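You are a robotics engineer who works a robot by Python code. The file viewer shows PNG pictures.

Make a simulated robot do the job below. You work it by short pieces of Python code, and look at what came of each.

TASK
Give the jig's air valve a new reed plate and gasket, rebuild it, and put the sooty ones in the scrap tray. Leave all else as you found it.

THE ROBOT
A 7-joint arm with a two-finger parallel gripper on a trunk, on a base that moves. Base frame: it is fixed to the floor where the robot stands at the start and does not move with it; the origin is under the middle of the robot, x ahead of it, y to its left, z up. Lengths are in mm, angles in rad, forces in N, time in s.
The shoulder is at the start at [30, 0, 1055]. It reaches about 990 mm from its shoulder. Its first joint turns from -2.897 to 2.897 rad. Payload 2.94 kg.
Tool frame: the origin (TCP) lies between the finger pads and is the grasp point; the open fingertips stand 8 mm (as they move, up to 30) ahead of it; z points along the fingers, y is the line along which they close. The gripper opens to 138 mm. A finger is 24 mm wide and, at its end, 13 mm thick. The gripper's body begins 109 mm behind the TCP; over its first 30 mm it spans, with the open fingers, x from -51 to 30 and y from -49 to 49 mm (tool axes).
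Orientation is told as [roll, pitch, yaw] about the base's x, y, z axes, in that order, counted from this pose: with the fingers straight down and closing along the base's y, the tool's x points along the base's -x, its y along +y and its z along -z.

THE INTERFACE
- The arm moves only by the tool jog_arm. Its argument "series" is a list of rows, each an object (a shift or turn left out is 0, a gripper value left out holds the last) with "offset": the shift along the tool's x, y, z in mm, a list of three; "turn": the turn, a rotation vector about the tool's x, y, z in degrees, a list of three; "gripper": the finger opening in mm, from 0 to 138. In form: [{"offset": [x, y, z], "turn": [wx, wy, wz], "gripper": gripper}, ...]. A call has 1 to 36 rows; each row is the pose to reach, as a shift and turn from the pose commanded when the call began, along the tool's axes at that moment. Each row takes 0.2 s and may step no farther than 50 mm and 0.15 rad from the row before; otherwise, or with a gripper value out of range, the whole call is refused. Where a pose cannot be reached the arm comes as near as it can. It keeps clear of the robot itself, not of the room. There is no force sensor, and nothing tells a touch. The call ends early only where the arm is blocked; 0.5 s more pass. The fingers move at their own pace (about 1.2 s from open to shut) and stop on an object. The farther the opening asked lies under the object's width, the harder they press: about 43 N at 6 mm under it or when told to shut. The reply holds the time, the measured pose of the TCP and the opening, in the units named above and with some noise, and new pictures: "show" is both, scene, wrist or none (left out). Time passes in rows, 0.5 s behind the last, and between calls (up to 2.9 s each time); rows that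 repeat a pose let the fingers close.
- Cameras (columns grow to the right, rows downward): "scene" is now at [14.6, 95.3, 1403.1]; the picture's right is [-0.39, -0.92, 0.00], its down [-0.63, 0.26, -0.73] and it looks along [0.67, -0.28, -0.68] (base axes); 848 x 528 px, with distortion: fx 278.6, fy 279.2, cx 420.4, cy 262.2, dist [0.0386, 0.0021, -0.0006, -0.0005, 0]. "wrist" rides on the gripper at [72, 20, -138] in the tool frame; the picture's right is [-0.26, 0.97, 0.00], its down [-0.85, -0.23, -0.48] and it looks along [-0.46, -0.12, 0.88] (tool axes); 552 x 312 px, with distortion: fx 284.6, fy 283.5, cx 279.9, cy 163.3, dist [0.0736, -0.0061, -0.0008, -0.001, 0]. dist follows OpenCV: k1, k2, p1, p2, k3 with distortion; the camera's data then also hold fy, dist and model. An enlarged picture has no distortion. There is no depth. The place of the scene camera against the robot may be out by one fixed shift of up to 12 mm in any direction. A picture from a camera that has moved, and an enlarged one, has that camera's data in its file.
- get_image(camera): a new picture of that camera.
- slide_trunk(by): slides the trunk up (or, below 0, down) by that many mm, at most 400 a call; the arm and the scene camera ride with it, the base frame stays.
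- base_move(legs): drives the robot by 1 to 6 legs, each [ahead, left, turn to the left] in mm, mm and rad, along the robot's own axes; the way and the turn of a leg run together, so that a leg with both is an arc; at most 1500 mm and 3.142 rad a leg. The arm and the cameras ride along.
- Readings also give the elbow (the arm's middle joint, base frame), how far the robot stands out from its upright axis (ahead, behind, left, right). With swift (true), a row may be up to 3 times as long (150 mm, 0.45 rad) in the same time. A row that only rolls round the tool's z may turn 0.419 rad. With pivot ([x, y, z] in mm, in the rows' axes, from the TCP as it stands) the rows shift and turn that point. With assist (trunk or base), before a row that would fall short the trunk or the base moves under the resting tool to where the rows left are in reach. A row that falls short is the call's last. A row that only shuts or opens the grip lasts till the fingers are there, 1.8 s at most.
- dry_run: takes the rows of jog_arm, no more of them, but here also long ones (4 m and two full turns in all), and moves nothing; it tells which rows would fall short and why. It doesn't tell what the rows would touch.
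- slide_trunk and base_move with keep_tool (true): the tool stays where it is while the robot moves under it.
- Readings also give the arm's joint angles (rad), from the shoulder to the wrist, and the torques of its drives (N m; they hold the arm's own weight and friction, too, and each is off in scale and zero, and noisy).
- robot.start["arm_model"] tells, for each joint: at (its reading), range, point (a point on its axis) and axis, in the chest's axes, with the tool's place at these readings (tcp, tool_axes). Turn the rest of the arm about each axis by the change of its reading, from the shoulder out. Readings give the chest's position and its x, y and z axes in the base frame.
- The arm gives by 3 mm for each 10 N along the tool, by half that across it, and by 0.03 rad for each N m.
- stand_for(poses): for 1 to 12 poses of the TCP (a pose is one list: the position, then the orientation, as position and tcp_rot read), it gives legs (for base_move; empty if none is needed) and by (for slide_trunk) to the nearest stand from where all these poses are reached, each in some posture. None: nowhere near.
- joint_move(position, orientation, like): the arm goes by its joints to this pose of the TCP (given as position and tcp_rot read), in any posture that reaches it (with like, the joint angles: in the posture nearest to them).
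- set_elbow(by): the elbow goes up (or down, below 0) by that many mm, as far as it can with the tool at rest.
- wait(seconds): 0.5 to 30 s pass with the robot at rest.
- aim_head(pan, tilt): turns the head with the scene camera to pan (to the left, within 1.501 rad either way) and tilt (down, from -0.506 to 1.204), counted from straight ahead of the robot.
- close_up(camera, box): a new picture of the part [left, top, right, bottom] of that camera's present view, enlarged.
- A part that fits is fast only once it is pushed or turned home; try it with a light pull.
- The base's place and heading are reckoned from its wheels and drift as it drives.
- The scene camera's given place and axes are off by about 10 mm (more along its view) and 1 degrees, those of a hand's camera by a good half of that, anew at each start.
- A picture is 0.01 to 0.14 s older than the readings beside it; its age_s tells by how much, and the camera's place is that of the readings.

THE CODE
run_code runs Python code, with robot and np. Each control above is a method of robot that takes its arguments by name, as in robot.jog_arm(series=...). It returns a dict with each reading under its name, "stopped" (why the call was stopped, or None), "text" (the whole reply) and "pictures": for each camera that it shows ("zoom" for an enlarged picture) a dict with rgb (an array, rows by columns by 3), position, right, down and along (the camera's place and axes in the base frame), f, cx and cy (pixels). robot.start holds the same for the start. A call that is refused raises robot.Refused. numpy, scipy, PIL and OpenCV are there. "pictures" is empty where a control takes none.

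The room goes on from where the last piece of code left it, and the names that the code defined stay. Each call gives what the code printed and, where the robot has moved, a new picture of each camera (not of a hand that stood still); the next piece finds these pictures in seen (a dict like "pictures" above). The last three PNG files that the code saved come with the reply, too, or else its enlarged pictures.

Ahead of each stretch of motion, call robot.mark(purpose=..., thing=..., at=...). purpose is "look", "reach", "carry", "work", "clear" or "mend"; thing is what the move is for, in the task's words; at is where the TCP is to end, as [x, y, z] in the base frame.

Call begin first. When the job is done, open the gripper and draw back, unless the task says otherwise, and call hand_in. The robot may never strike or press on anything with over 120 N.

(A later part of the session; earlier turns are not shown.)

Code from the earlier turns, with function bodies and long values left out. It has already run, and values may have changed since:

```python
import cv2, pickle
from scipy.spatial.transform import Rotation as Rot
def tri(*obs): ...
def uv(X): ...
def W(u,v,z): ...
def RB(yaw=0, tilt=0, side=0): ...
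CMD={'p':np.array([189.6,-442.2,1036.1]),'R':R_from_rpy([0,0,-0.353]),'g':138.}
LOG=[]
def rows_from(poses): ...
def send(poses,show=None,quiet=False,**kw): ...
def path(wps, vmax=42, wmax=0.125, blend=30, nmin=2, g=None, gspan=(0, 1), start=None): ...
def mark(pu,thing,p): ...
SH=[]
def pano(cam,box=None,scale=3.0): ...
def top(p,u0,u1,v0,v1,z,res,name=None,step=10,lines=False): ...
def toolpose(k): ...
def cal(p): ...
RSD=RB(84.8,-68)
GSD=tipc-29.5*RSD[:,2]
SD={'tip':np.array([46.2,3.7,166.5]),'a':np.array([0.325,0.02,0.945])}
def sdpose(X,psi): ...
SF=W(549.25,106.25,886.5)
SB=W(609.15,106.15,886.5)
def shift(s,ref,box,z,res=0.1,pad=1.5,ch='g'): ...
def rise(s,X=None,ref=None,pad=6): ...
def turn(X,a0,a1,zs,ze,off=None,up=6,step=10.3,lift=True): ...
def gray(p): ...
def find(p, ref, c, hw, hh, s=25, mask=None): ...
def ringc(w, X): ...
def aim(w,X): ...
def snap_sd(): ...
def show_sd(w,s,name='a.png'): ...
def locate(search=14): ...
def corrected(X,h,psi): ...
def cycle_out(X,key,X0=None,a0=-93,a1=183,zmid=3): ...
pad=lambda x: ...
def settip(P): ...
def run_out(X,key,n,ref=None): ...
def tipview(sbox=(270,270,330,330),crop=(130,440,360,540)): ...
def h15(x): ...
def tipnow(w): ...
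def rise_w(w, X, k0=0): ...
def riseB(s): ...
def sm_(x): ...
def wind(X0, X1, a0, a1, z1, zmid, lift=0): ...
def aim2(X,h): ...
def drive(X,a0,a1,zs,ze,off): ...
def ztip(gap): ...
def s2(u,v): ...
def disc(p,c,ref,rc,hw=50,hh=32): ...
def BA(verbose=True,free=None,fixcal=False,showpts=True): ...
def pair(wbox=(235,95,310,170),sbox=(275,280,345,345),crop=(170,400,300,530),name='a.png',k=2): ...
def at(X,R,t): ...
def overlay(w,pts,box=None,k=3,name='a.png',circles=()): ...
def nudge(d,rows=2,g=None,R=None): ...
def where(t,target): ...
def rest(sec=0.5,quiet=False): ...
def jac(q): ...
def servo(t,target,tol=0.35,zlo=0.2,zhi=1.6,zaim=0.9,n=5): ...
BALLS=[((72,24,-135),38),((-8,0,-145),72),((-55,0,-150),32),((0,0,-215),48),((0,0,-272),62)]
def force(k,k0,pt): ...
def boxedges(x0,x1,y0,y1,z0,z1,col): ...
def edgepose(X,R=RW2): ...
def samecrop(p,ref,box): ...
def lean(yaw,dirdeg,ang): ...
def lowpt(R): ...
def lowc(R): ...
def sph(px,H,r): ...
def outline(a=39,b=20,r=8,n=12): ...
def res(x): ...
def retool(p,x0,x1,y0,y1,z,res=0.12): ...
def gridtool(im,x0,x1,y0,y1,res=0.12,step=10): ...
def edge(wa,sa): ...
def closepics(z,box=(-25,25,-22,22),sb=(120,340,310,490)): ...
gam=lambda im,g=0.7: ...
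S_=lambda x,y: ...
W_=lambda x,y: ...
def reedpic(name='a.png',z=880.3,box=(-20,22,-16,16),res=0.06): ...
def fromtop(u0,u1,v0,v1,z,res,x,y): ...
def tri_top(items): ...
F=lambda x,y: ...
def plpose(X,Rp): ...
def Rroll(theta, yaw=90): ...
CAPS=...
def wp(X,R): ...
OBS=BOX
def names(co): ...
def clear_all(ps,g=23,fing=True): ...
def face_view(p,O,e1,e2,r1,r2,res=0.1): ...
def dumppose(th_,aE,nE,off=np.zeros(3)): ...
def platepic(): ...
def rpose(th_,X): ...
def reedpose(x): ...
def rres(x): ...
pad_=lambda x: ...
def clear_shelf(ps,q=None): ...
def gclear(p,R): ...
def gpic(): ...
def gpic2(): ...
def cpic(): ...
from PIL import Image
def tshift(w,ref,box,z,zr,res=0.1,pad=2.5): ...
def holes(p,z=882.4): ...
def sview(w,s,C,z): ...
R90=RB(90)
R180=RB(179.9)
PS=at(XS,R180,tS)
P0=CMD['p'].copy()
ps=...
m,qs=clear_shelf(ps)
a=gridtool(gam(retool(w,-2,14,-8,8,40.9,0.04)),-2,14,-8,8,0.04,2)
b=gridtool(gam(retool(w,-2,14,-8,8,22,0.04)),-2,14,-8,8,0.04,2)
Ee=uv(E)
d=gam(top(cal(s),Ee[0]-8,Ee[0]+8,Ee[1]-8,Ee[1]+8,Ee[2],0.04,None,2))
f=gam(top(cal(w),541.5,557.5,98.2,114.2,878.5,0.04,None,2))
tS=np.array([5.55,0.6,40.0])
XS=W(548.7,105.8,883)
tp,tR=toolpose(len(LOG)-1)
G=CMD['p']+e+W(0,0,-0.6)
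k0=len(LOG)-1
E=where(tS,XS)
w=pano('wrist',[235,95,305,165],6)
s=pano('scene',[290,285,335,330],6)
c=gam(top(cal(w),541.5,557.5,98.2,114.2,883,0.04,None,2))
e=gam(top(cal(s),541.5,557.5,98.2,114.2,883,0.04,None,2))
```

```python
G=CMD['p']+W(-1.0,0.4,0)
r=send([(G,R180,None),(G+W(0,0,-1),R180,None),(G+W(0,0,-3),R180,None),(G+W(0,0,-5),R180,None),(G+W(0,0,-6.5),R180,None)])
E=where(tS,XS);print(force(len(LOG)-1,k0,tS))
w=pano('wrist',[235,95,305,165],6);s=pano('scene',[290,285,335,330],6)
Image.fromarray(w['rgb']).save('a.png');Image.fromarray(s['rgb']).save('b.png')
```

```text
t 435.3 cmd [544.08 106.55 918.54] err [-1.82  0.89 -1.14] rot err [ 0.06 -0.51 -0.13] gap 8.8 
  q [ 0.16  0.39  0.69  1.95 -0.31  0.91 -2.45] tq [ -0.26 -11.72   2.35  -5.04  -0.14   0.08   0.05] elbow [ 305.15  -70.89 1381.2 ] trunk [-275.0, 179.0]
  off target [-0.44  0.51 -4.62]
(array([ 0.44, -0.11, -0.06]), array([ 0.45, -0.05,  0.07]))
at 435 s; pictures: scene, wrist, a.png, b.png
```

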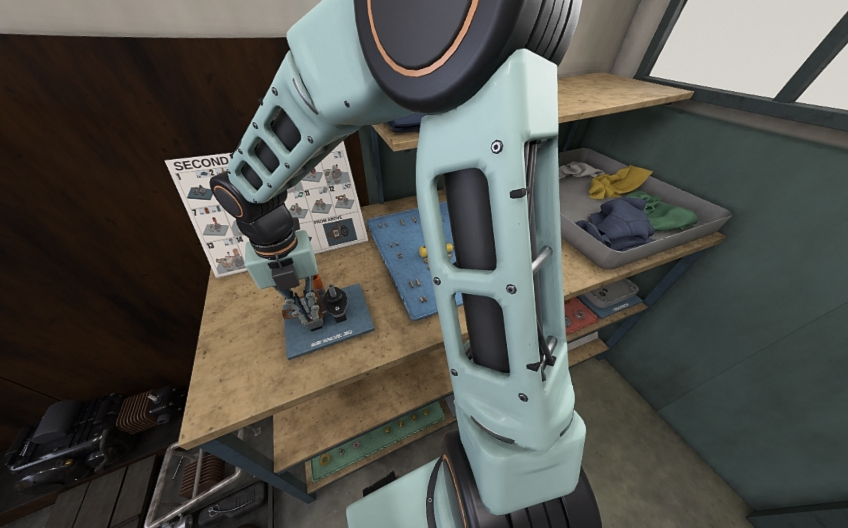

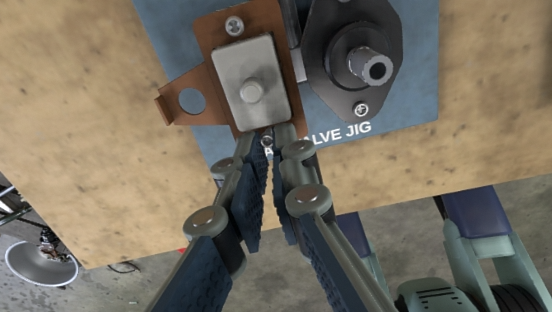

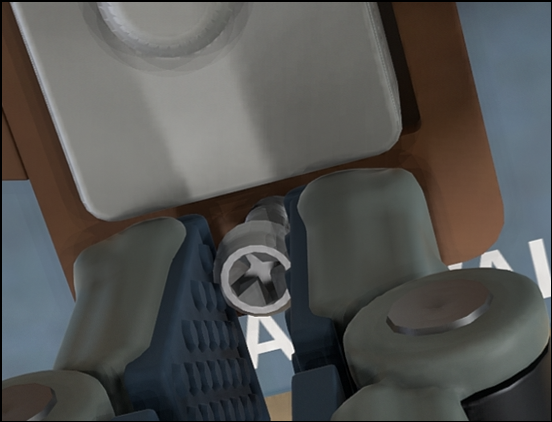

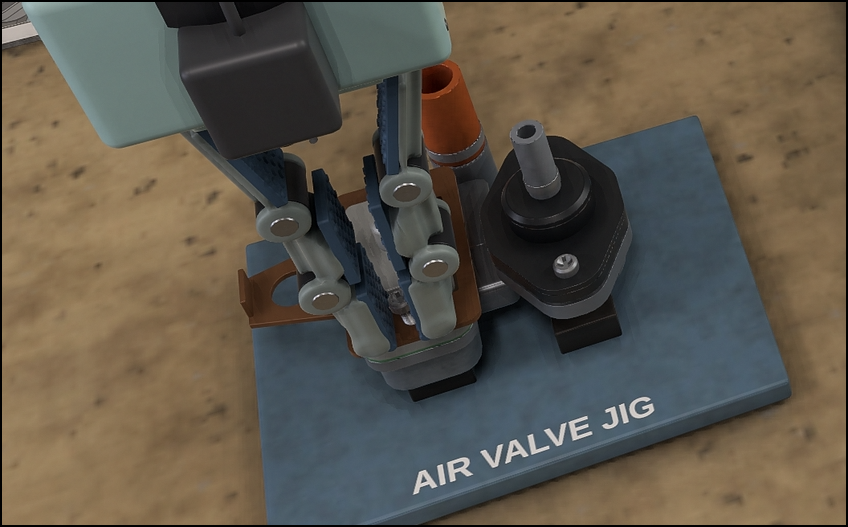

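```python
G=CMD['p']+W(0.7,-0.2,-6.7)
r=send(path([(G,R180)],vmax=4))
E=where(tS,XS);print(force(len(LOG)-1,k0,tS))
w=pano('wrist',[235,95,305,165],6);s=pano('scene',[290,285,335,330],6)
Image.fromarray(w['rgb']).save('a.png');Image.fromarray(s['rgb']).save('b.png')
```

```text
t 436.3 cmd [544.78 106.35 911.84] err [-2.43  1.13  0.46] rot err [-0.03 -0.23 -0.13] gap 8.8 
  q [ 0.16  0.4   0.69  1.95 -0.32  0.9  -2.44] tq [ -1.26 -10.9    3.19  -5.76   0.27  -0.33   0.01] elbow [ 308.1   -73.11 1375.4 ] trunk [-275.0, 179.0]
  off target [ -0.13  -0.03 -11.12]
(array([-0.48, -2.18,  0.27]), array([ 0.32,  2.21, -0.28]))
at 436 s; pictures: scene, wrist, a.png, b.png
```

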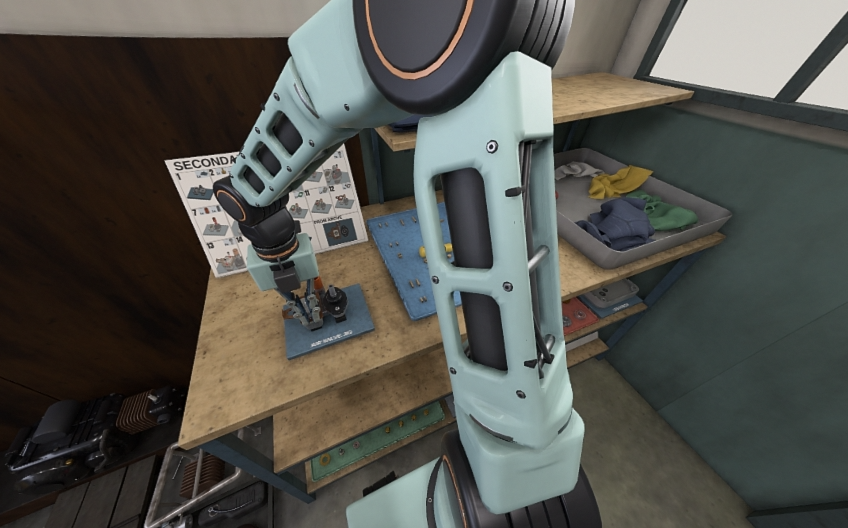

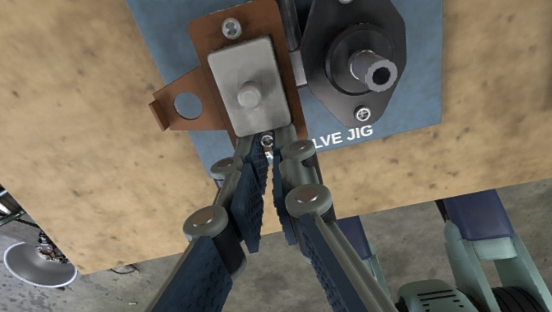

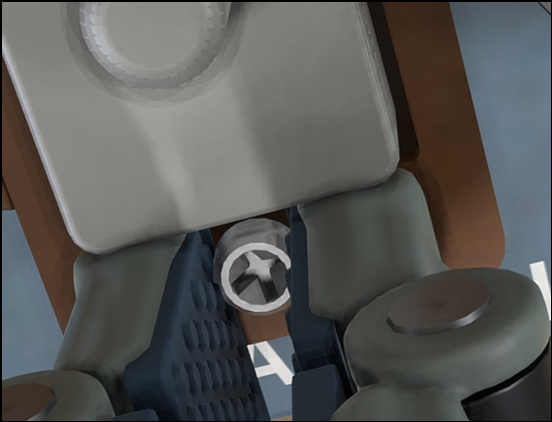

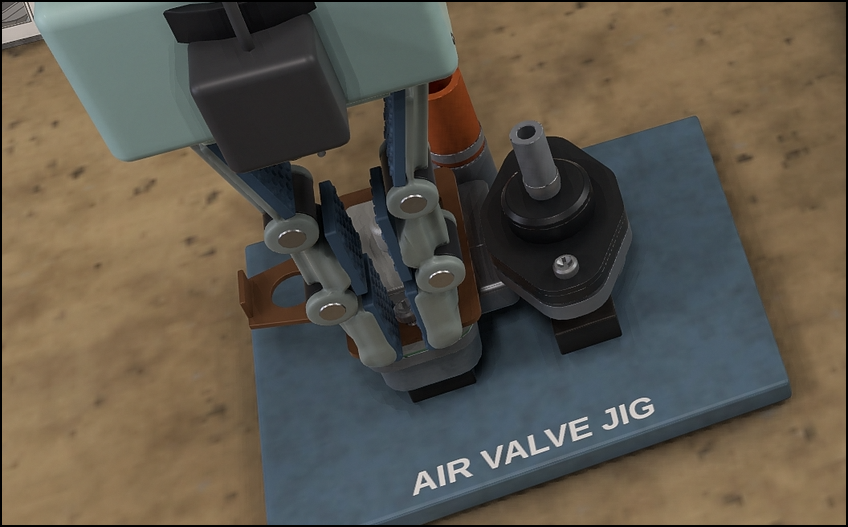

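```python
P0=CMD['p'].copy()
mark('clear','screw',P0+W(-2,0,34))
r=send([(P0,R180,15),(P0+W(-0.3,0,0),R180,15)]+path([(P0+W(-2,0,34),R180)],vmax=16,start=(P0+W(-0.3,0,0),R180)))
locate()
w=pano('wrist',[200,5,320,150],4);s=pano('scene',[290,285,335,330],6)
Image.fromarray(w['rgb']).save('a.png');Image.fromarray(s['rgb']).save('b.png')
for c in((549.3,106.2),(609.4,106.2)):
  for z in(889,890,891): X,sc=ringc(w,W(c[0],c[1],z));print(uv(X),sc)
print(uv(GSD))
for k,L in enumerate(LOG):
    if np.linalg.norm(L['p']-GSD)<80 and Rot.from_matrix(L['R']@RSD.T).magnitude()<0.3: print(k,L['t'],uv(L['p']),L['q'],L['gap'],uv(toolpose(k)[0]))
print(CAPS,OBS,BALLS)
```

```text
t 438.3 cmd [542.78 106.35 945.84] err [-1.81  0.83  0.36] rot err [-0.03 -0.23 -0.13] gap 14.8 
  q [ 0.18  0.34  0.72  1.92 -0.27  0.98 -2.48] tq [ -0.28 -10.84   2.38  -5.91  -0.11   0.13   0.  ] elbow [ 289.4   -74.13 1386.6 ] trunk [-275.0, 179.0]
[548.55 106.5  889.  ] 238.3356475830078
[548.85 106.35 890.  ] 241.2576904296875
[549.2  106.25 891.  ] 241.28842163085938
[609.   106.55 889.  ] 61.70381164550781
[609.   106.45 890.  ] 61.27599334716797
[609.  106.3 891. ] 60.58953857421875
[ 690.58 -237.26  848.85]
8 19.9 [ 687.94 -251.33  911.24] [-0.62  1.09 -0.79  1.47 -0.54  1.08 -1.06] 52.0 [ 687.14 -251.27  911.07]
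9 22.2 [ 690.58 -237.26  848.85] [-0.61  1.23 -0.76  1.41 -0.49  1.07 -1.  ] 33.1 [ 690.74 -238.27  848.73]
40 180.4 [ 692.58 -236.26  846.85] [-0.35  1.09 -0.31  1.4  -0.91  1.26 -0.77] 33.1 [ 692.71 -236.27  847.17]
41 182.4 [ 692.58 -236.26  906.85] [-0.36  0.97 -0.33  1.44 -0.92  1.29 -0.83] 46.2 [ 692.13 -236.25  907.78]
[((579.4, 50.9), 880, 929, 7), ((635.8, 80.3), 850, 912, 11), ((579.4, 50.9), 860, 896, 19), ((560, -361), 823, 863.2, 10), ((581, -219), 823, 843, 5), ((611, -219), 823, 843, 5)] [((540, 24, 820), (620, 126, 883)), ((561, -81, 820), (639, -41, 847)), ((665, -330, 820), (715, -208, 860)), ((400, -1000, 700), (1000, 330, 819.7)), ((487, -440, 820), (497, -100, 833)), ((487, -112, 820), (900, -102, 833)), ((497, -17, 820), (655, 175, 830))] [((72, 24, -135), 38), ((-8, 0, -145), 72), ((-55, 0, -150), 32), ((0, 0, -215), 48), ((0, 0, -272), 62)]
at 438 s; pictures: scene, wrist, a.png, b.png
```

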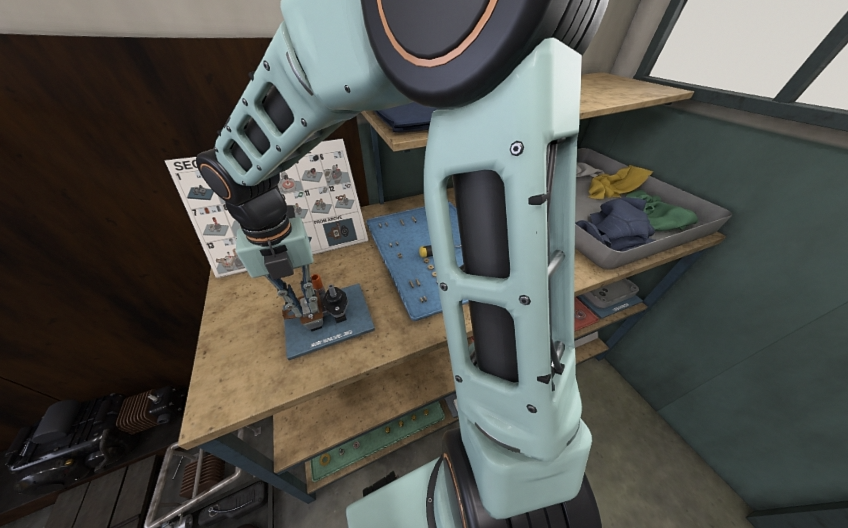

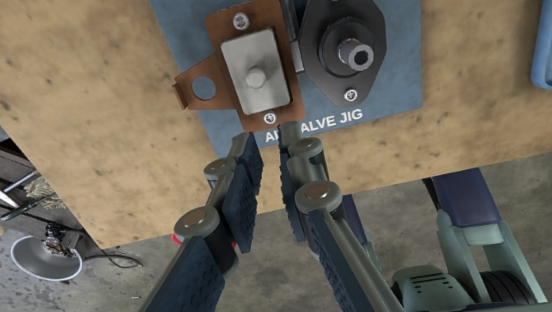

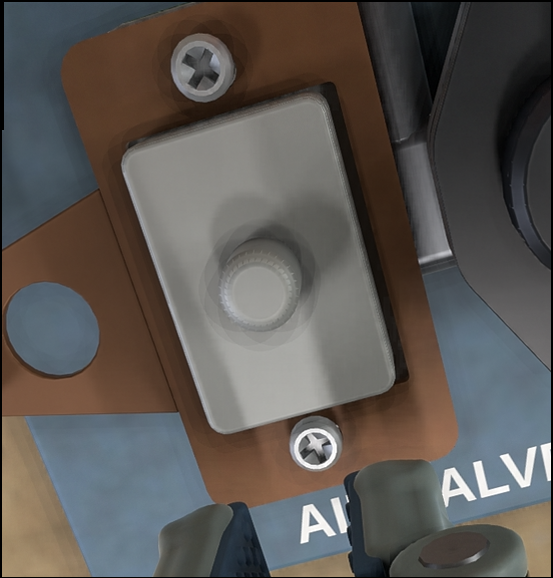

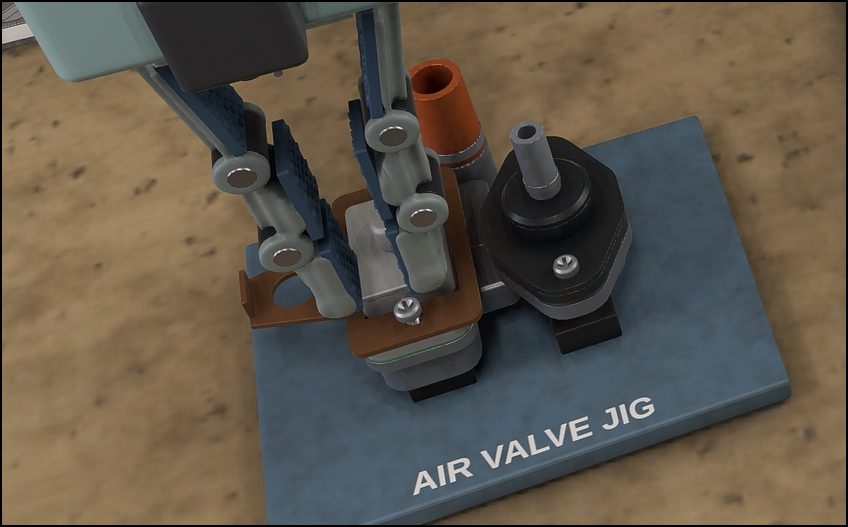

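```python
wF=pano('wrist',[250,100,290,135],6);wR=pano('wrist',[222,3,262,40],6);sL=s
a=gam(top(cal(wF),543,555,100.3,112.3,890,0.025,None,2));b=gam(top(cal(wR),603,615,100.4,112.4,890,0.025,None,2))
c=gam(top(cal(s),543,555,100.3,112.3,890,0.025,None,2))
Image.fromarray(np.hstack([x[:480,:480] for x in(a,b,c)])).save('a.png')
print(rise(s))
GA=GSD+W(2,1,0)
ps=path([(W(545,85,985),RB(172)),(W(590,-70,1000),RB(128,-22)),(W(675,-235,965),RB(90,-60)),(GA+W(-2,-8,55),RSD)],vmax=44,wmax=0.14,blend=50,g=50)
m,qs=clear_shelf(ps);print(len(ps),m);print(qs.round(2));print(clear_all(ps,50))
print(robot.dry_run(series=rows_from(ps))['text'])
```

```text
('head', array([2.27, 0.48, 0.9 ]), 'bracket', array([-0.89, -1.05,  0.38]), 'body', array([-0.36, -0.15,  0.65]), 'rise 3.15')
18 37.9
[[ 0.2   0.33  0.71  1.9  -0.25  1.   -2.48  0.    0.  ]
 [ 0.22  0.29  0.7   1.89 -0.22  1.04 -2.44  0.    0.  ]
 [ 0.23  0.24  0.67  1.91 -0.23  1.03 -2.35  0.    0.  ]
 [ 0.25  0.19  0.63  1.94 -0.25  1.   -2.27  0.    0.  ]
 [ 0.25  0.16  0.6   1.96 -0.3   0.97 -2.16  0.    0.  ]
 [ 0.25  0.15  0.56  1.98 -0.35  0.94 -2.04  0.    0.  ]
 [ 0.25  0.14  0.53  2.   -0.42  0.93 -1.91  0.    0.  ]
 [ 0.24  0.14  0.5   2.   -0.5   0.91 -1.76  0.    0.  ]
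 [ 0.22  0.17  0.47  2.   -0.61  0.93 -1.59  0.    0.  ]
 [ 0.17  0.23  0.43  1.97 -0.75  0.99 -1.42  0.    0.  ]
 [ 0.13  0.3   0.39  1.94 -0.88  1.05 -1.26  0.    0.  ]
 [ 0.09  0.38  0.35  1.89 -0.98  1.13 -1.13  0.    0.  ]
 [ 0.05  0.46  0.3   1.83 -1.06  1.2  -1.02  0.    0.  ]
 [ 0.03  0.56  0.25  1.76 -1.12  1.27 -0.93  0.    0.  ]
 [ 0.    0.67  0.19  1.66 -1.17  1.34 -0.84  0.    0.  ]
 [-0.03  0.79  0.15  1.57 -1.2   1.42 -0.77  0.    0.  ]
 [-0.06  0.91  0.12  1.48 -1.21  1.47 -0.73  0.    0.  ]
 [-0.07  0.95  0.11  1.45 -1.21  1.49 -0.71  0.    0.  ]]
[(28.5, 8, 'cap', 0), (41.5, 8, 'cap', 0), (53.1, 8, 'cap', 0), (49.8, 5, 'cap', 0), (49.4, 5, 'cap', 0), (56.5, 5, 'cap', 0), (73.2, 5, 'cap', 0), (94.9, 5, 'cap', 0), (117.9, 5, 'cap', 0), (128.8, 1, 'cap', 0), (121.1, 1, 'cap', 0), (113.0, 2, 'cap', 0), (107.3, 2, 'cap', 0), (97.3, 5, 'box', 2), (84.7, 5, 'box', 2), (66.2, 5, 'box', 2), (41.1, 5, 'box', 2), (31.6, 8, 'box', 2)]
every row is in reach
at 438 s; pictures: scene, wrist, a.png
```

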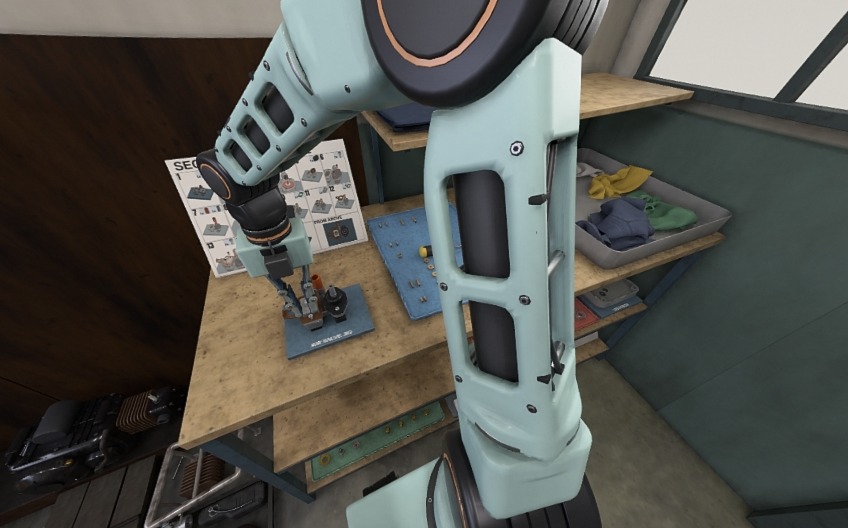

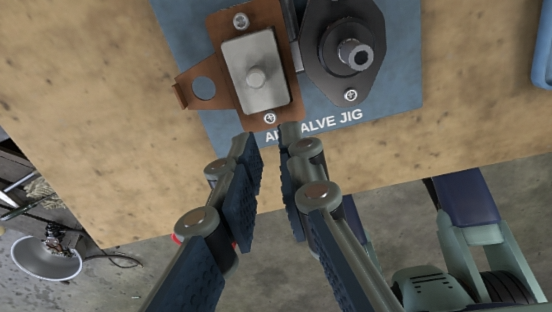

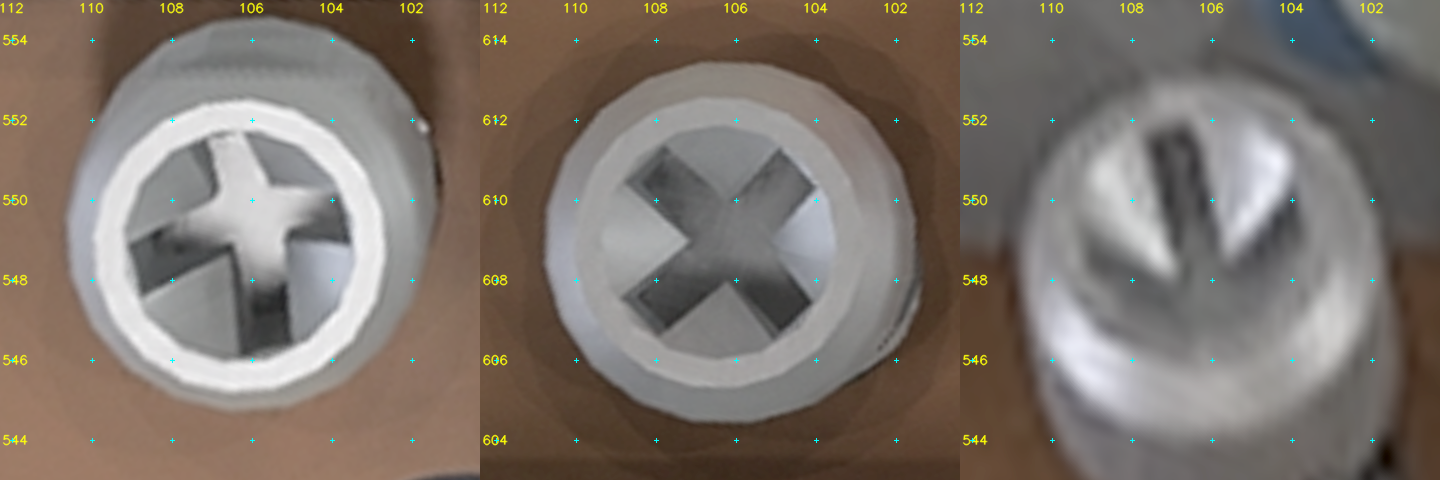

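```python
mark('reach','screwdriver',GA)
r=send(ps)
P=locate();tp,tR=toolpose(len(LOG)-1);print(uv(tp))
s=pano('scene',[405,228,495,272],6)
Image.fromarray(P['rgb']).save('a.png');Image.fromarray(s['rgb']).save('b.png')
print([(p['id'],p['cam'],p['log'],p['rgb'].shape,round(p['f'])) for p in SH if p['log'] in(8,9,10,41)])
```

```text
t 442.5 cmd [ 690.58 -244.26  903.85] err [-1.67  1.19 -0.35] rot err [-0.27 -0.27  0.02] gap 49.5 
  q [-0.07  0.95  0.11  1.45 -1.22  1.49 -0.7 ] tq [  0.44 -19.54  -0.13  -4.53  -1.28   1.15  -0.02] elbow [ 453.78  -45.08 1238.  ] trunk [-275.0, 179.0]
[ 688.9  -242.4   904.01]
[(37, 'wrist', 8, (938, 1625, 3), 868), (38, 'scene', 8, (539, 958, 3), 1117), (39, 'scene', 8, (527, 848, 3), 1395), (40, 'wrist', 8, (315, 552, 3), 1713), (41, 'wrist', 9, (938, 1625, 3), 868), (42, 'scene', 9, (527, 848, 3), 1403), (43, 'wrist', 9, (380, 552, 3), 1720), (44, 'wrist', 9, (450, 552, 3), 1721), (45, 'scene', 9, (527, 847, 3), 1672), (46, 'wrist', 10, (315, 552, 3), 918), (47, 'wrist', 10, (938, 1625, 3), 868), (48, 'scene', 10, (692, 848, 3), 1670), (49, 'wrist', 10, (450, 552, 3), 1721), (136, 'wrist', 41, (315, 552, 3), 333)]
at 443 s; pictures: scene, wrist, a.png, b.png
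```

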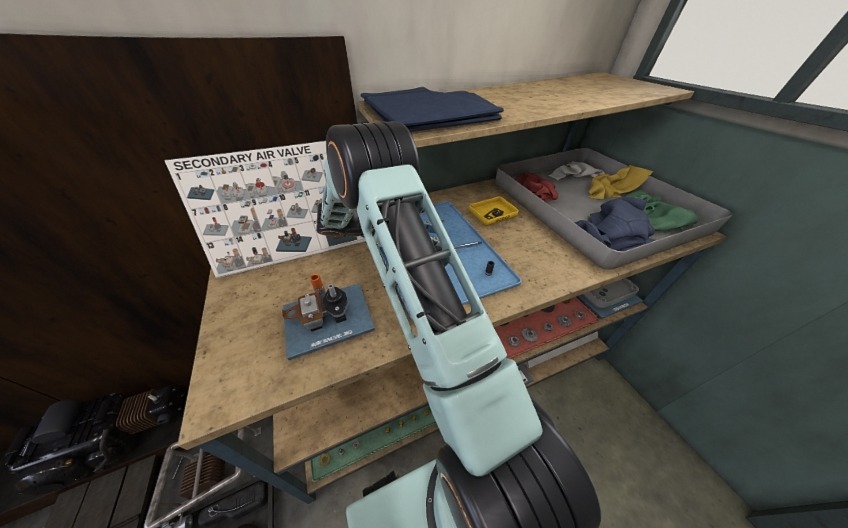

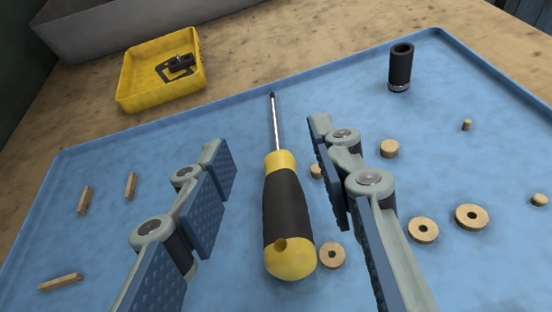

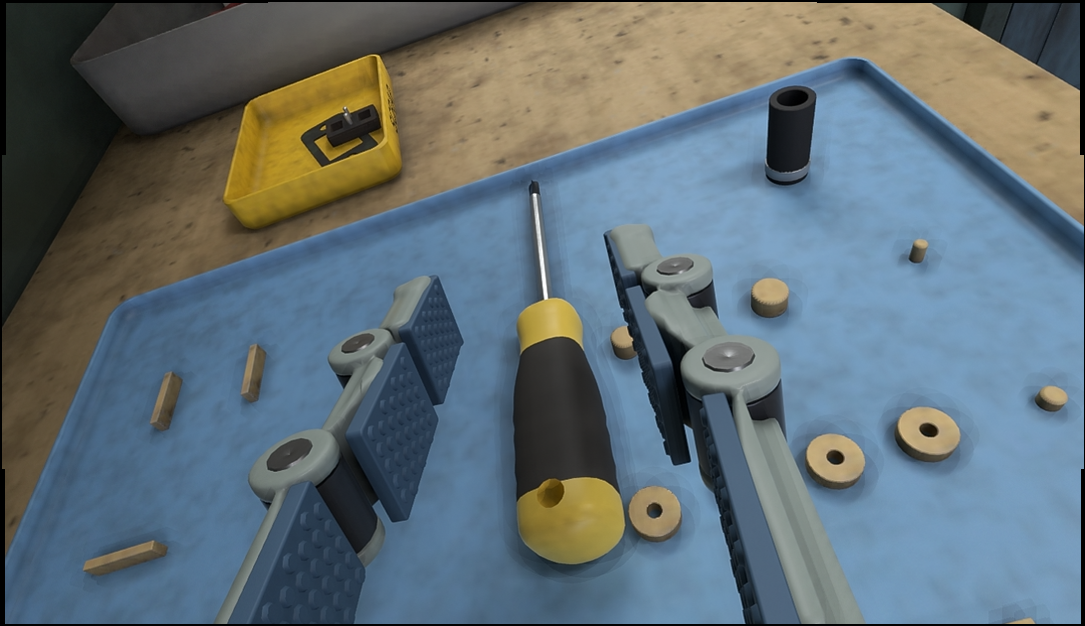

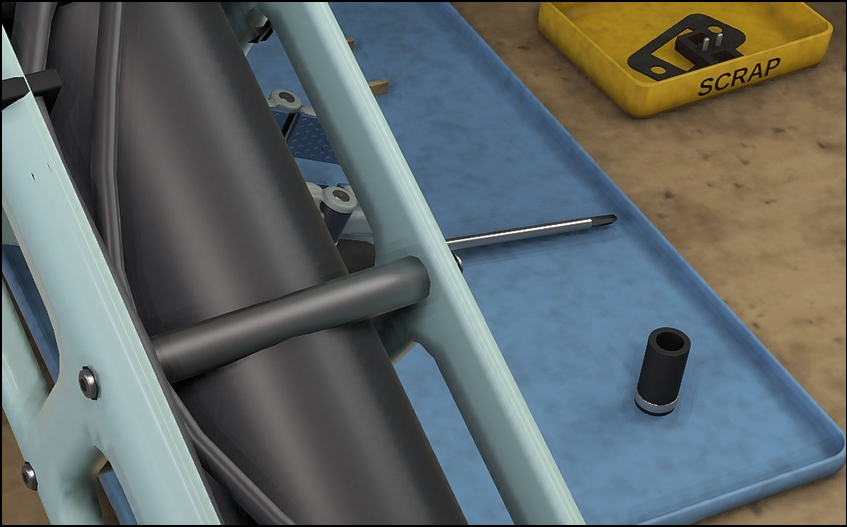

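```python
P3=pano('wrist',[230,80,340,295],3)
def sdv(p): return np.hstack([top(cal(p),660,720,-330,-195,841,0.2,None,10),top(cal(p),660,720,-425,-320,834,0.2,None,10)])
Image.fromarray(np.vstack([sdv(SH[37]),sdv(P3)])).save('a.png')
print(shift(P3,SH[37],(675,712,-260,-205),841,res=0.15,pad=6),shift(P3,SH[37],(670,700,-320,-285),838,res=0.15,pad=6),shift(P3,SH[37],(668,686,-418,-390),831,res=0.15,pad=7))
print(SD)
```

```text
[ 5.79 -2.91  0.96] [ 4.72 -2.56  0.97] [ 4.13 -1.86  0.96]
{'tip': array([ 54. ,  -0.4, 168. ]), 'a': array([0.33, 0.  , 0.94])}
at 443 s; pictures: a.png
```

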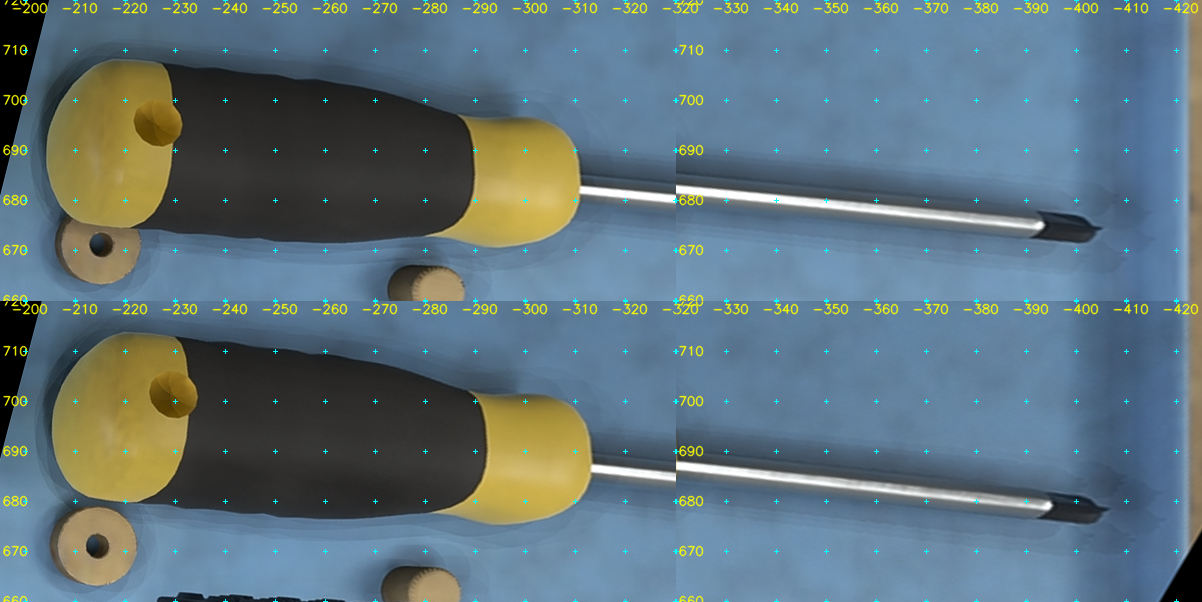

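```python
GS2=W(696.6,-241.2,848.7);RSD2=RB(84.6,-68)
mark('reach','screwdriver',GS2)
ps=path([(GS2+W(0,0,22),RSD2),(GS2,RSD2)],vmax=22,blend=15)
print(clear_shelf(ps)[0],clear_all(ps,50,fing=False))
r=send(ps+[(GS2,RSD2,None),(GS2,RSD2,24)])
P=locate();tp,tR=toolpose(len(LOG)-1);print(uv(tp))
w=pano('wrist',[230,12,305,62],6);s=pano('scene',[455,228,495,262],6)
Image.fromarray(w['rgb']).save('a.png');Image.fromarray(SH[43]['rgb']).save('b.png');Image.fromarray(s['rgb']).save('c.png')
```

```text
67.0 [(41.2, 1, 'box', 5), (27.5, 1, 'box', 5), (8.4, 1, 'box', 5), (-4.7, 1, 'box', 5), (-9.4, 1, 'box', 5)]
t 444.5 cmd [ 696.6 -241.2  848.7] err [-1.93 -0.18  1.  ] rot err [-0.3  -0.21  0.22] gap 33.2 
  q [-0.08  1.07  0.09  1.39 -1.22  1.46 -0.65] tq [ -0.04 -19.88  -0.52  -3.94  -1.21   1.24   0.  ] elbow [ 473.65  -39.16 1198.  ] trunk [-275.0, 179.0]
[ 694.47 -241.13  848.14]
at 445 s; pictures: scene, wrist, a.png, b.png, c.png
```

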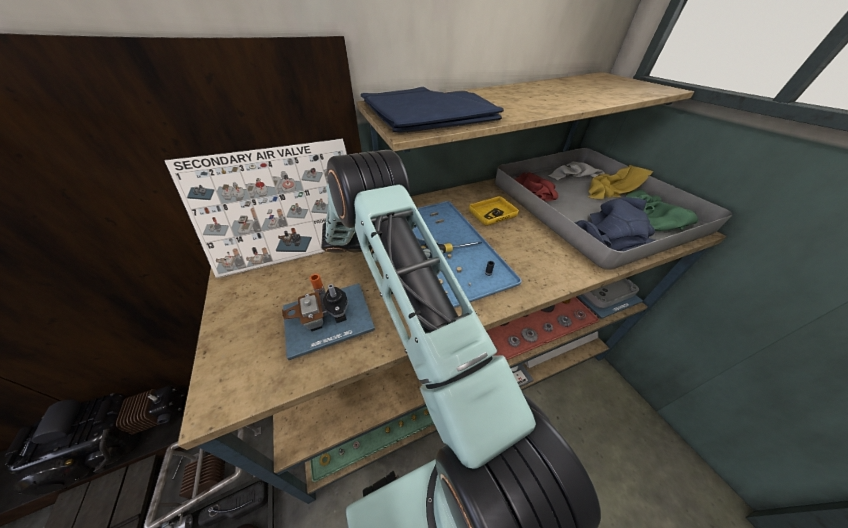

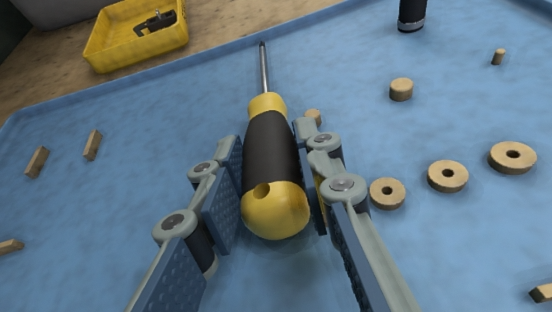

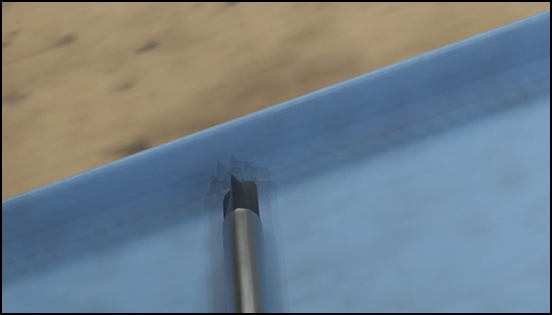

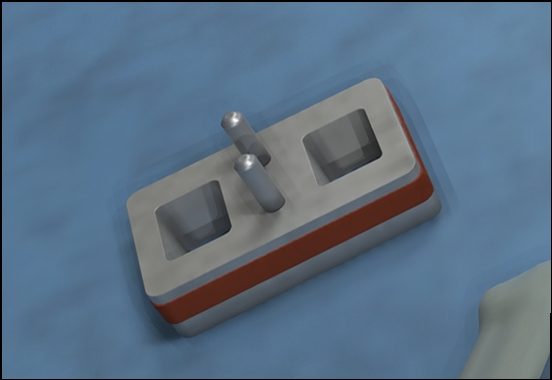

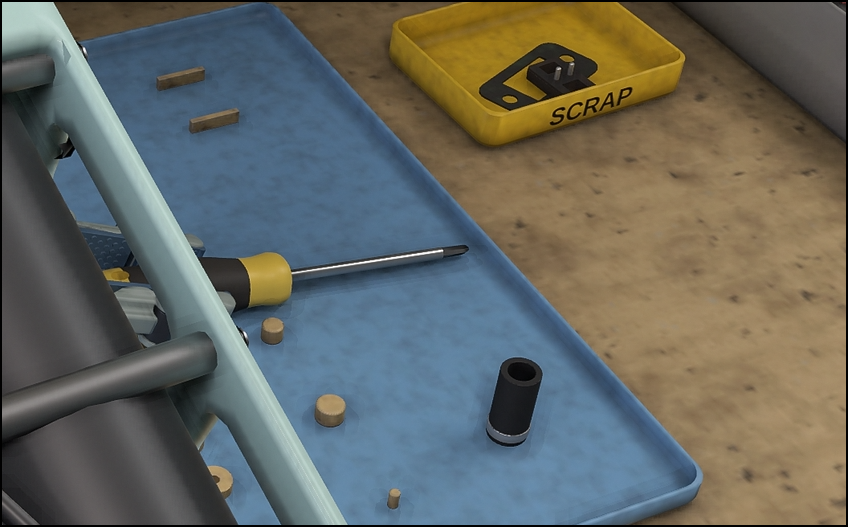

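```python
X,e=tri((cal(w),233,178),(cal(s),469,248));print(uv(X),e,tR.T@(X-tp))
X2,e=tri((cal(w),241,213),(cal(s),444,252));print(uv(X2),e,tR.T@(X2-tp))
w2=pano('wrist',[238,60,292,110],6);Image.fromarray(w2['rgb']).save('a.png')
Image.fromarray(cv2.resize(w['rgb'][150:260,190:290],None,fx=6,fy=6,interpolation=cv2.INTER_CUBIC)).save('b.png')
Image.fromarray(cv2.resize(s['rgb'][225:300,280:490],None,fx=5,fy=5,interpolation=cv2.INTER_CUBIC)).save('c.png')
for k,L in enumerate(LOG[:42]):
    if k>=9: print(k,L['t'],uv(L['p']).round(0),L['q'],L['tq'])
```

```text
[ 678.09 -412.66  829.09] [0.33, 0.33] [ 46.57   0.73 166.98]
[ 678.55 -397.58  830.85] [0.36, 0.36] [ 42.6    1.65 152.35]
9 22.2 [ 691. -237.  849.] [-0.61  1.23 -0.76  1.41 -0.49  1.07 -1.  ] [  0.25 -18.41  -7.14  -2.84  -1.45   0.91  -0.01]
10 26.0 [ 554. -199. 1148.] [-0.18  0.07 -0.73  1.63  0.38  1.43 -1.55] [-0.19 -8.93 -0.1  -6.92  0.54 -0.06  0.06]
11 31.2 [ 552.  116. 1070.] [-0.72  0.38 -0.23  1.44 -0.14  1.56  2.3 ] [  0.26 -14.9   -0.99  -6.34  -0.5    0.39   0.01]
12 32.8 [ 551.  114. 1058.] [-0.72  0.38 -0.23  1.48 -0.14  1.53  2.31] [  0.35 -13.9   -0.71  -6.32  -0.38   0.46  -0.05]
13 37.3 [ 541.  101. 1056.] [-0.61 -0.08 -0.22  2.04  0.04  0.84 -0.2 ] [ 0.22 -6.38 -0.08 -4.82 -0.48  0.05  0.02]
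14 42.4 [ 559.  106. 1066.] [-0.47  0.44 -0.2   1.35  0.18  1.67 -2.93] [  0.19 -14.95  -0.31  -6.49   0.1    0.71   0.06]
15 46.6 [ 550.  115. 1065.] [-0.73  0.34 -0.19  1.5  -0.2   1.51  2.19] [ -0.52 -13.76  -0.68  -6.71  -0.53   0.53   0.04]
16 53.9 [ 559.  106. 1067.] [-0.43  0.44 -0.13  1.35  0.15  1.67 -2.9 ] [  0.08 -14.96  -0.23  -6.64   0.15   0.69   0.07]
17 58.3 [ 550.  116. 1066.] [-0.72  0.34 -0.18  1.5  -0.2   1.51  2.19] [ -0.25 -14.44  -0.44  -6.41  -0.68   0.39  -0.01]
18 66.0 [ 557.  105. 1067.] [-0.41  0.43 -0.12  1.36  0.15  1.66 -2.9 ] [  0.02 -15.17  -0.15  -6.48   0.14   0.64   0.04]
19 70.4 [ 551.  114. 1067.] [-0.69  0.34 -0.15  1.5  -0.21  1.51  2.2 ] [  0.24 -13.73  -0.44  -6.95  -0.49   0.5    0.01]
20 77.9 [ 555.  105. 1067.] [-0.39  0.43 -0.08  1.37  0.14  1.66 -2.89] [  0.2  -15.39   0.26  -6.54   0.17   0.69   0.03]
21 82.2 [ 550.  116. 1068.] [-0.64  0.34 -0.06  1.49 -0.25  1.53  2.24] [  0.34 -13.67  -0.51  -6.5   -0.57   0.51  -0.03]
22 89.5 [ 559.  106. 1069.] [-0.38  0.45 -0.07  1.33  0.13  1.7  -2.88] [  0.1  -15.72   0.35  -6.52   0.15   0.74   0.08]
23 94.7 [ 550.  116. 1069.] [-0.63  0.34 -0.04  1.5  -0.26  1.53  2.24] [ -0.13 -14.27   0.11  -6.3   -0.65   0.46   0.03]
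24 102.1 [ 559.  106. 1069.] [-0.37  0.45 -0.05  1.32  0.12  1.7  -2.88] [ -0.07 -15.77   0.11  -6.04   0.16   0.57   0.04]
25 106.5 [ 611.  113. 1069.] [-0.74  0.54 -0.37  1.22 -0.08  1.62  2.18] [  0.24 -15.81  -1.92  -6.78  -0.54   0.5    0.07]
26 114.1 [ 615.  106. 1068.] [-0.22  0.63  0.17  1.05  0.01  1.79 -2.82] [ -0.14 -17.25   0.95  -6.52   0.13   0.72   0.07]
27 119.0 [ 615.  109. 1069.] [-0.62  0.67 -0.45  1.01  0.17  1.83  2.82] [  0.01 -17.33  -2.08  -6.43  -0.3    0.72  -0.01]
28 124.7 [ 604.  103. 1059.] [-0.44  0.08 -0.11  1.86  0.09  0.87 -0.25] [ 0.14 -9.4  -0.19 -5.72 -0.28  0.09 -0.03]
29 129.8 [ 616.  106. 1068.] [-0.21  0.63  0.18  1.05  0.01  1.79 -2.82] [ -0.32 -17.85   1.13  -6.56   0.12   0.71   0.08]
30 134.3 [ 610.  113. 1068.] [-0.71  0.48 -0.28  1.29 -0.17  1.55  2.09] [ -0.16 -16.13  -1.31  -6.46  -0.77   0.28  -0.01]
31 141.8 [ 616.  106. 1059.] [-0.19  0.63  0.21  1.07 -0.01  1.77 -2.81] [ -0.26 -15.     1.31  -4.69   0.15   0.61   0.03]
32 146.7 [ 610.  113. 1069.] [-0.69  0.48 -0.24  1.29 -0.18  1.55  2.1 ] [  0.77 -15.59  -1.04  -6.88  -0.61   0.45  -0.04]
33 154.2 [ 616.  106. 1059.] [-0.18  0.63  0.24  1.07 -0.02  1.77 -2.8 ] [ -0.37 -14.02   1.3   -4.02   0.13   0.35  -0.01]
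34 158.9 [ 610.  112. 1069.] [-0.67  0.48 -0.21  1.28 -0.19  1.56  2.11] [  0.44 -15.73  -1.03  -6.88  -0.6    0.46   0.03]
35 166.3 [ 616.  106. 1060.] [-0.16  0.63  0.27  1.07 -0.04  1.77 -2.78] [ -0.1  -14.22   1.21  -3.82  -0.15   0.     0.  ]
36 167.6 [ 616.  106. 1092.] [-0.17  0.63  0.27  0.98 -0.04  1.86 -2.78] [ -0.21 -18.02   1.48  -5.85   0.17   0.54   0.04]
37 170.6 [ 604.  108. 1071.] [-0.43  0.1   0.04  1.8  -0.21  0.96  0.61] [ -0.03 -10.94   0.34  -7.36  -0.37  -0.4   -0.02]
38 174.8 [ 611.  102. 1061.] [-0.08  0.42  0.15  1.39  0.26  1.47 -2.  ] [ -0.6  -12.81   1.05  -5.45   0.15   0.27   0.03]
39 176.1 [ 611.  102. 1131.] [-0.08  0.41  0.16  1.21  0.25  1.65 -1.95] [ -0.33 -14.73   1.16  -6.75   0.54   0.32   0.08]
40 180.4 [ 693. -236.  847.] [-0.35  1.09 -0.31  1.4  -0.91  1.26 -0.77] [  0.22 -19.2   -3.88  -4.02  -1.34   1.44  -0.05]
41 182.4 [ 693. -236.  907.] [-0.36  0.97 -0.33  1.44 -0.92  1.29 -0.83] [ -0.05 -18.14  -3.81  -4.55  -1.37   1.22  -0.04]
at 445 s; pictures: a.png, b.png, c.png
```

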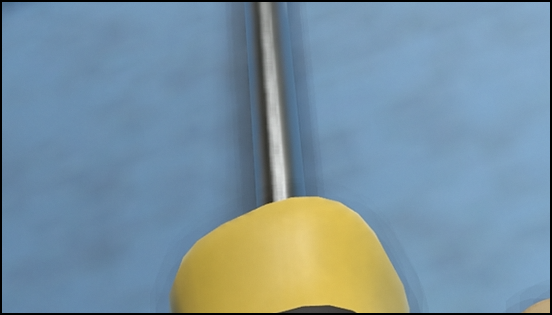

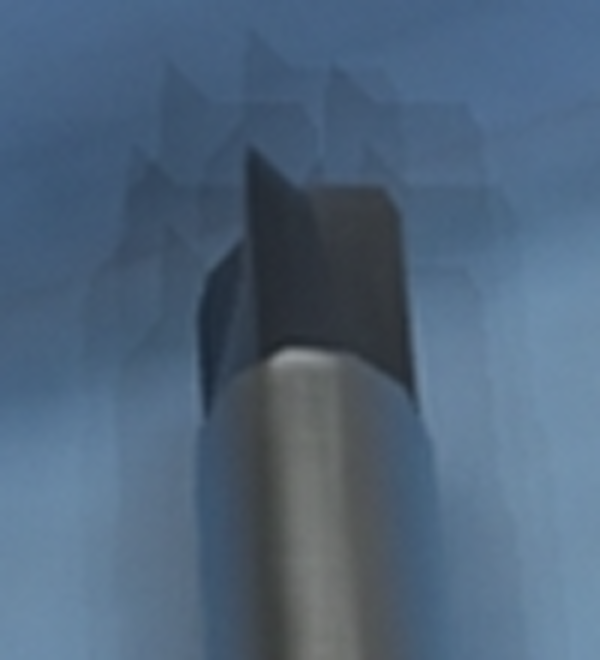

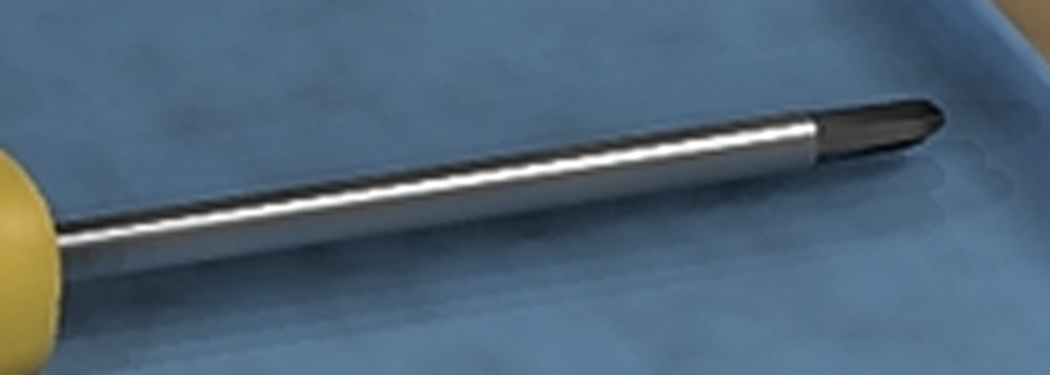

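```python
SD['tip']=np.array([46.4,1.2,167.2]);a=np.array([0.321,0.010,0.947]);SD['a']=a/np.linalg.norm(a)
print(uv(SF), 'SB' in globals() and uv(SB))
XF=W(549.3,106.3,886.5);XR=W(609.3,106.35,886.5)
wps=[(GS2+W(0,0,75),RSD2),(W(635,-200,1045),RB(88,-32)),sdpose(W(555,-150,975),112),sdpose(W(535,35,960),160),sdpose(XF+W(-2,-4,42),178),sdpose(XF+W(0,0,15),181)]
ps=path(wps,vmax=40,wmax=0.125,blend=40)
m,qs=clear_shelf(ps);print(len(ps),m,qs[-1]);print([uv(p+R@SD['tip']).round(0).tolist() for p,R,g in ps])
d=robot.dry_run(series=rows_from(ps))['text'];print(d)
if m>25 and 'every row' in d:
    mark('carry','screwdriver',ps[-1][0]);r=send(ps)
    locate();w,s=snap_sd();print(tipnow(w))
    Image.fromarray(w['rgb']).save('a.png');Image.fromarray(s['rgb']).save('b.png')
```

```text
[549.25 106.25 886.5 ] [609.15 106.15 886.5 ]
27 4.4 [ 0.17  0.54  0.78  1.33 -0.19  1.69 -2.57  0.    0.  ]
[[679.0, -413.0, 839.0], [679.0, -413.0, 868.0], [676.0, -410.0, 897.0], [669.0, -400.0, 905.0], [659.0, -386.0, 911.0], [649.0, -369.0, 915.0], [640.0, -351.0, 918.0], [633.0, -331.0, 919.0], [626.0, -311.0, 923.0], [618.0, -290.0, 927.0], [609.0, -268.0, 931.0], [600.0, -245.0, 936.0], [590.0, -222.0, 943.0], [578.0, -197.0, 953.0], [567.0, -167.0, 962.0], [557.0, -135.0, 970.0], [552.0, -118.0, 972.0], [549.0, -94.0, 970.0], [545.0, -66.0, 968.0], [543.0, -39.0, 966.0], [540.0, -12.0, 964.0], [537.0, 16.0, 961.0], [538.0, 42.0, 954.0], [541.0, 68.0, 945.0], [547.0, 98.0, 926.0], [549.0, 105.0, 911.0], [549.0, 106.0, 902.0]]
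every row is in reach
at 445 s; pictures: scene, wrist
```

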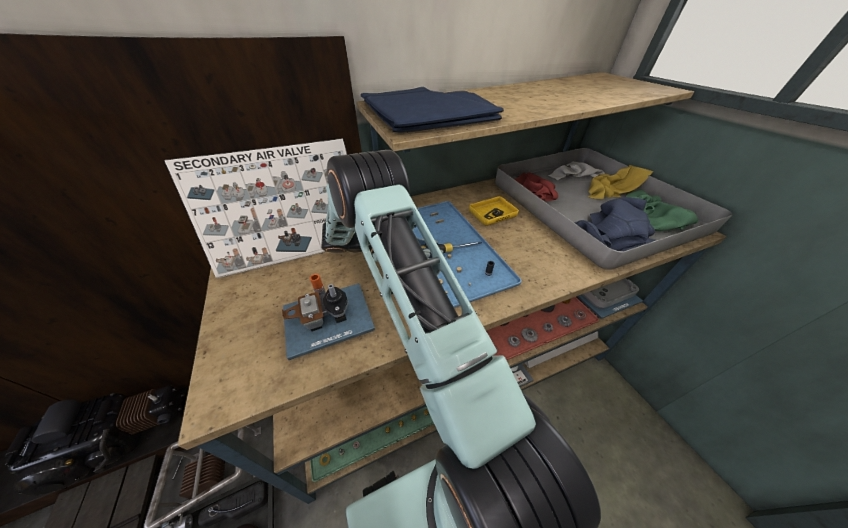

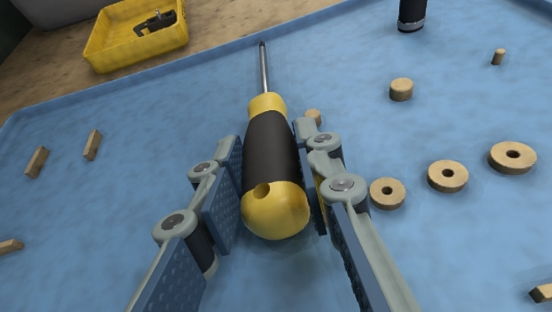

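```python
wps=[(GS2+W(-8,2,75),RSD2),(W(590,-180,1025),RB(90,-36)),sdpose(W(535,-110,970),118),sdpose(W(533,40,958),162),sdpose(XF+W(-2,-4,42),178),sdpose(XF+W(0,0,15),181)]
ps=path(wps,vmax=40,wmax=0.125,blend=40)
m,qs=clear_shelf(ps);print(len(ps),m,qs[-1]);print([uv(p+R@SD['tip']).round(0).tolist() for p,R,g in ps])
d=robot.dry_run(series=rows_from(ps))['text'];print(d)
if m>25 and 'every row' in d:
    mark('carry','screwdriver',ps[-1][0]);r=send(ps)
    locate();w,s=snap_sd();print(tipnow(w))
    Image.fromarray(w['rgb']).save('a.png');Image.fromarray(s['rgb']).save('b.png')
else: Image.new('RGB',(8,8)).save('a.png')
```

```text
27 40.5 [ 0.11  0.51  0.67  1.33 -0.14  1.69 -2.61  0.    0.  ]
[[678.0, -412.0, 839.0], [675.0, -412.0, 867.0], [667.0, -408.0, 898.0], [653.0, -395.0, 905.0], [636.0, -376.0, 907.0], [618.0, -355.0, 910.0], [605.0, -335.0, 910.0], [596.0, -314.0, 909.0], [589.0, -293.0, 912.0], [583.0, -270.0, 917.0], [578.0, -247.0, 921.0], [573.0, -223.0, 925.0], [566.0, -199.0, 932.0], [559.0, -174.0, 940.0], [550.0, -147.0, 951.0], [542.0, -116.0, 960.0], [536.0, -92.0, 966.0], [534.0, -75.0, 967.0], [534.0, -52.0, 965.0], [533.0, -29.0, 964.0], [533.0, -6.0, 962.0], [533.0, 20.0, 959.0], [536.0, 45.0, 953.0], [539.0, 68.0, 945.0], [546.0, 98.0, 927.0], [549.0, 105.0, 911.0], [549.0, 106.0, 902.0]]
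every row is in reach
t 450.3 cmd [ 559.04  105.92 1074.75] err [-0.87  0.24  1.05] rot err [ 0.39 -0.12  0.08] gap 33.2 
  q [ 0.1   0.49  0.65  1.34 -0.12  1.68 -2.63] tq [  0.29 -14.96   2.93  -5.97   0.38   0.48   0.  ] elbow [ 338.88  -67.01 1361.3 ] trunk [-275.0, 179.0]
(array([ 51.13,   0.48, 165.61]), 0.11235381662845612)
at 450 s; pictures: scene, wrist, a.png, b.png
```

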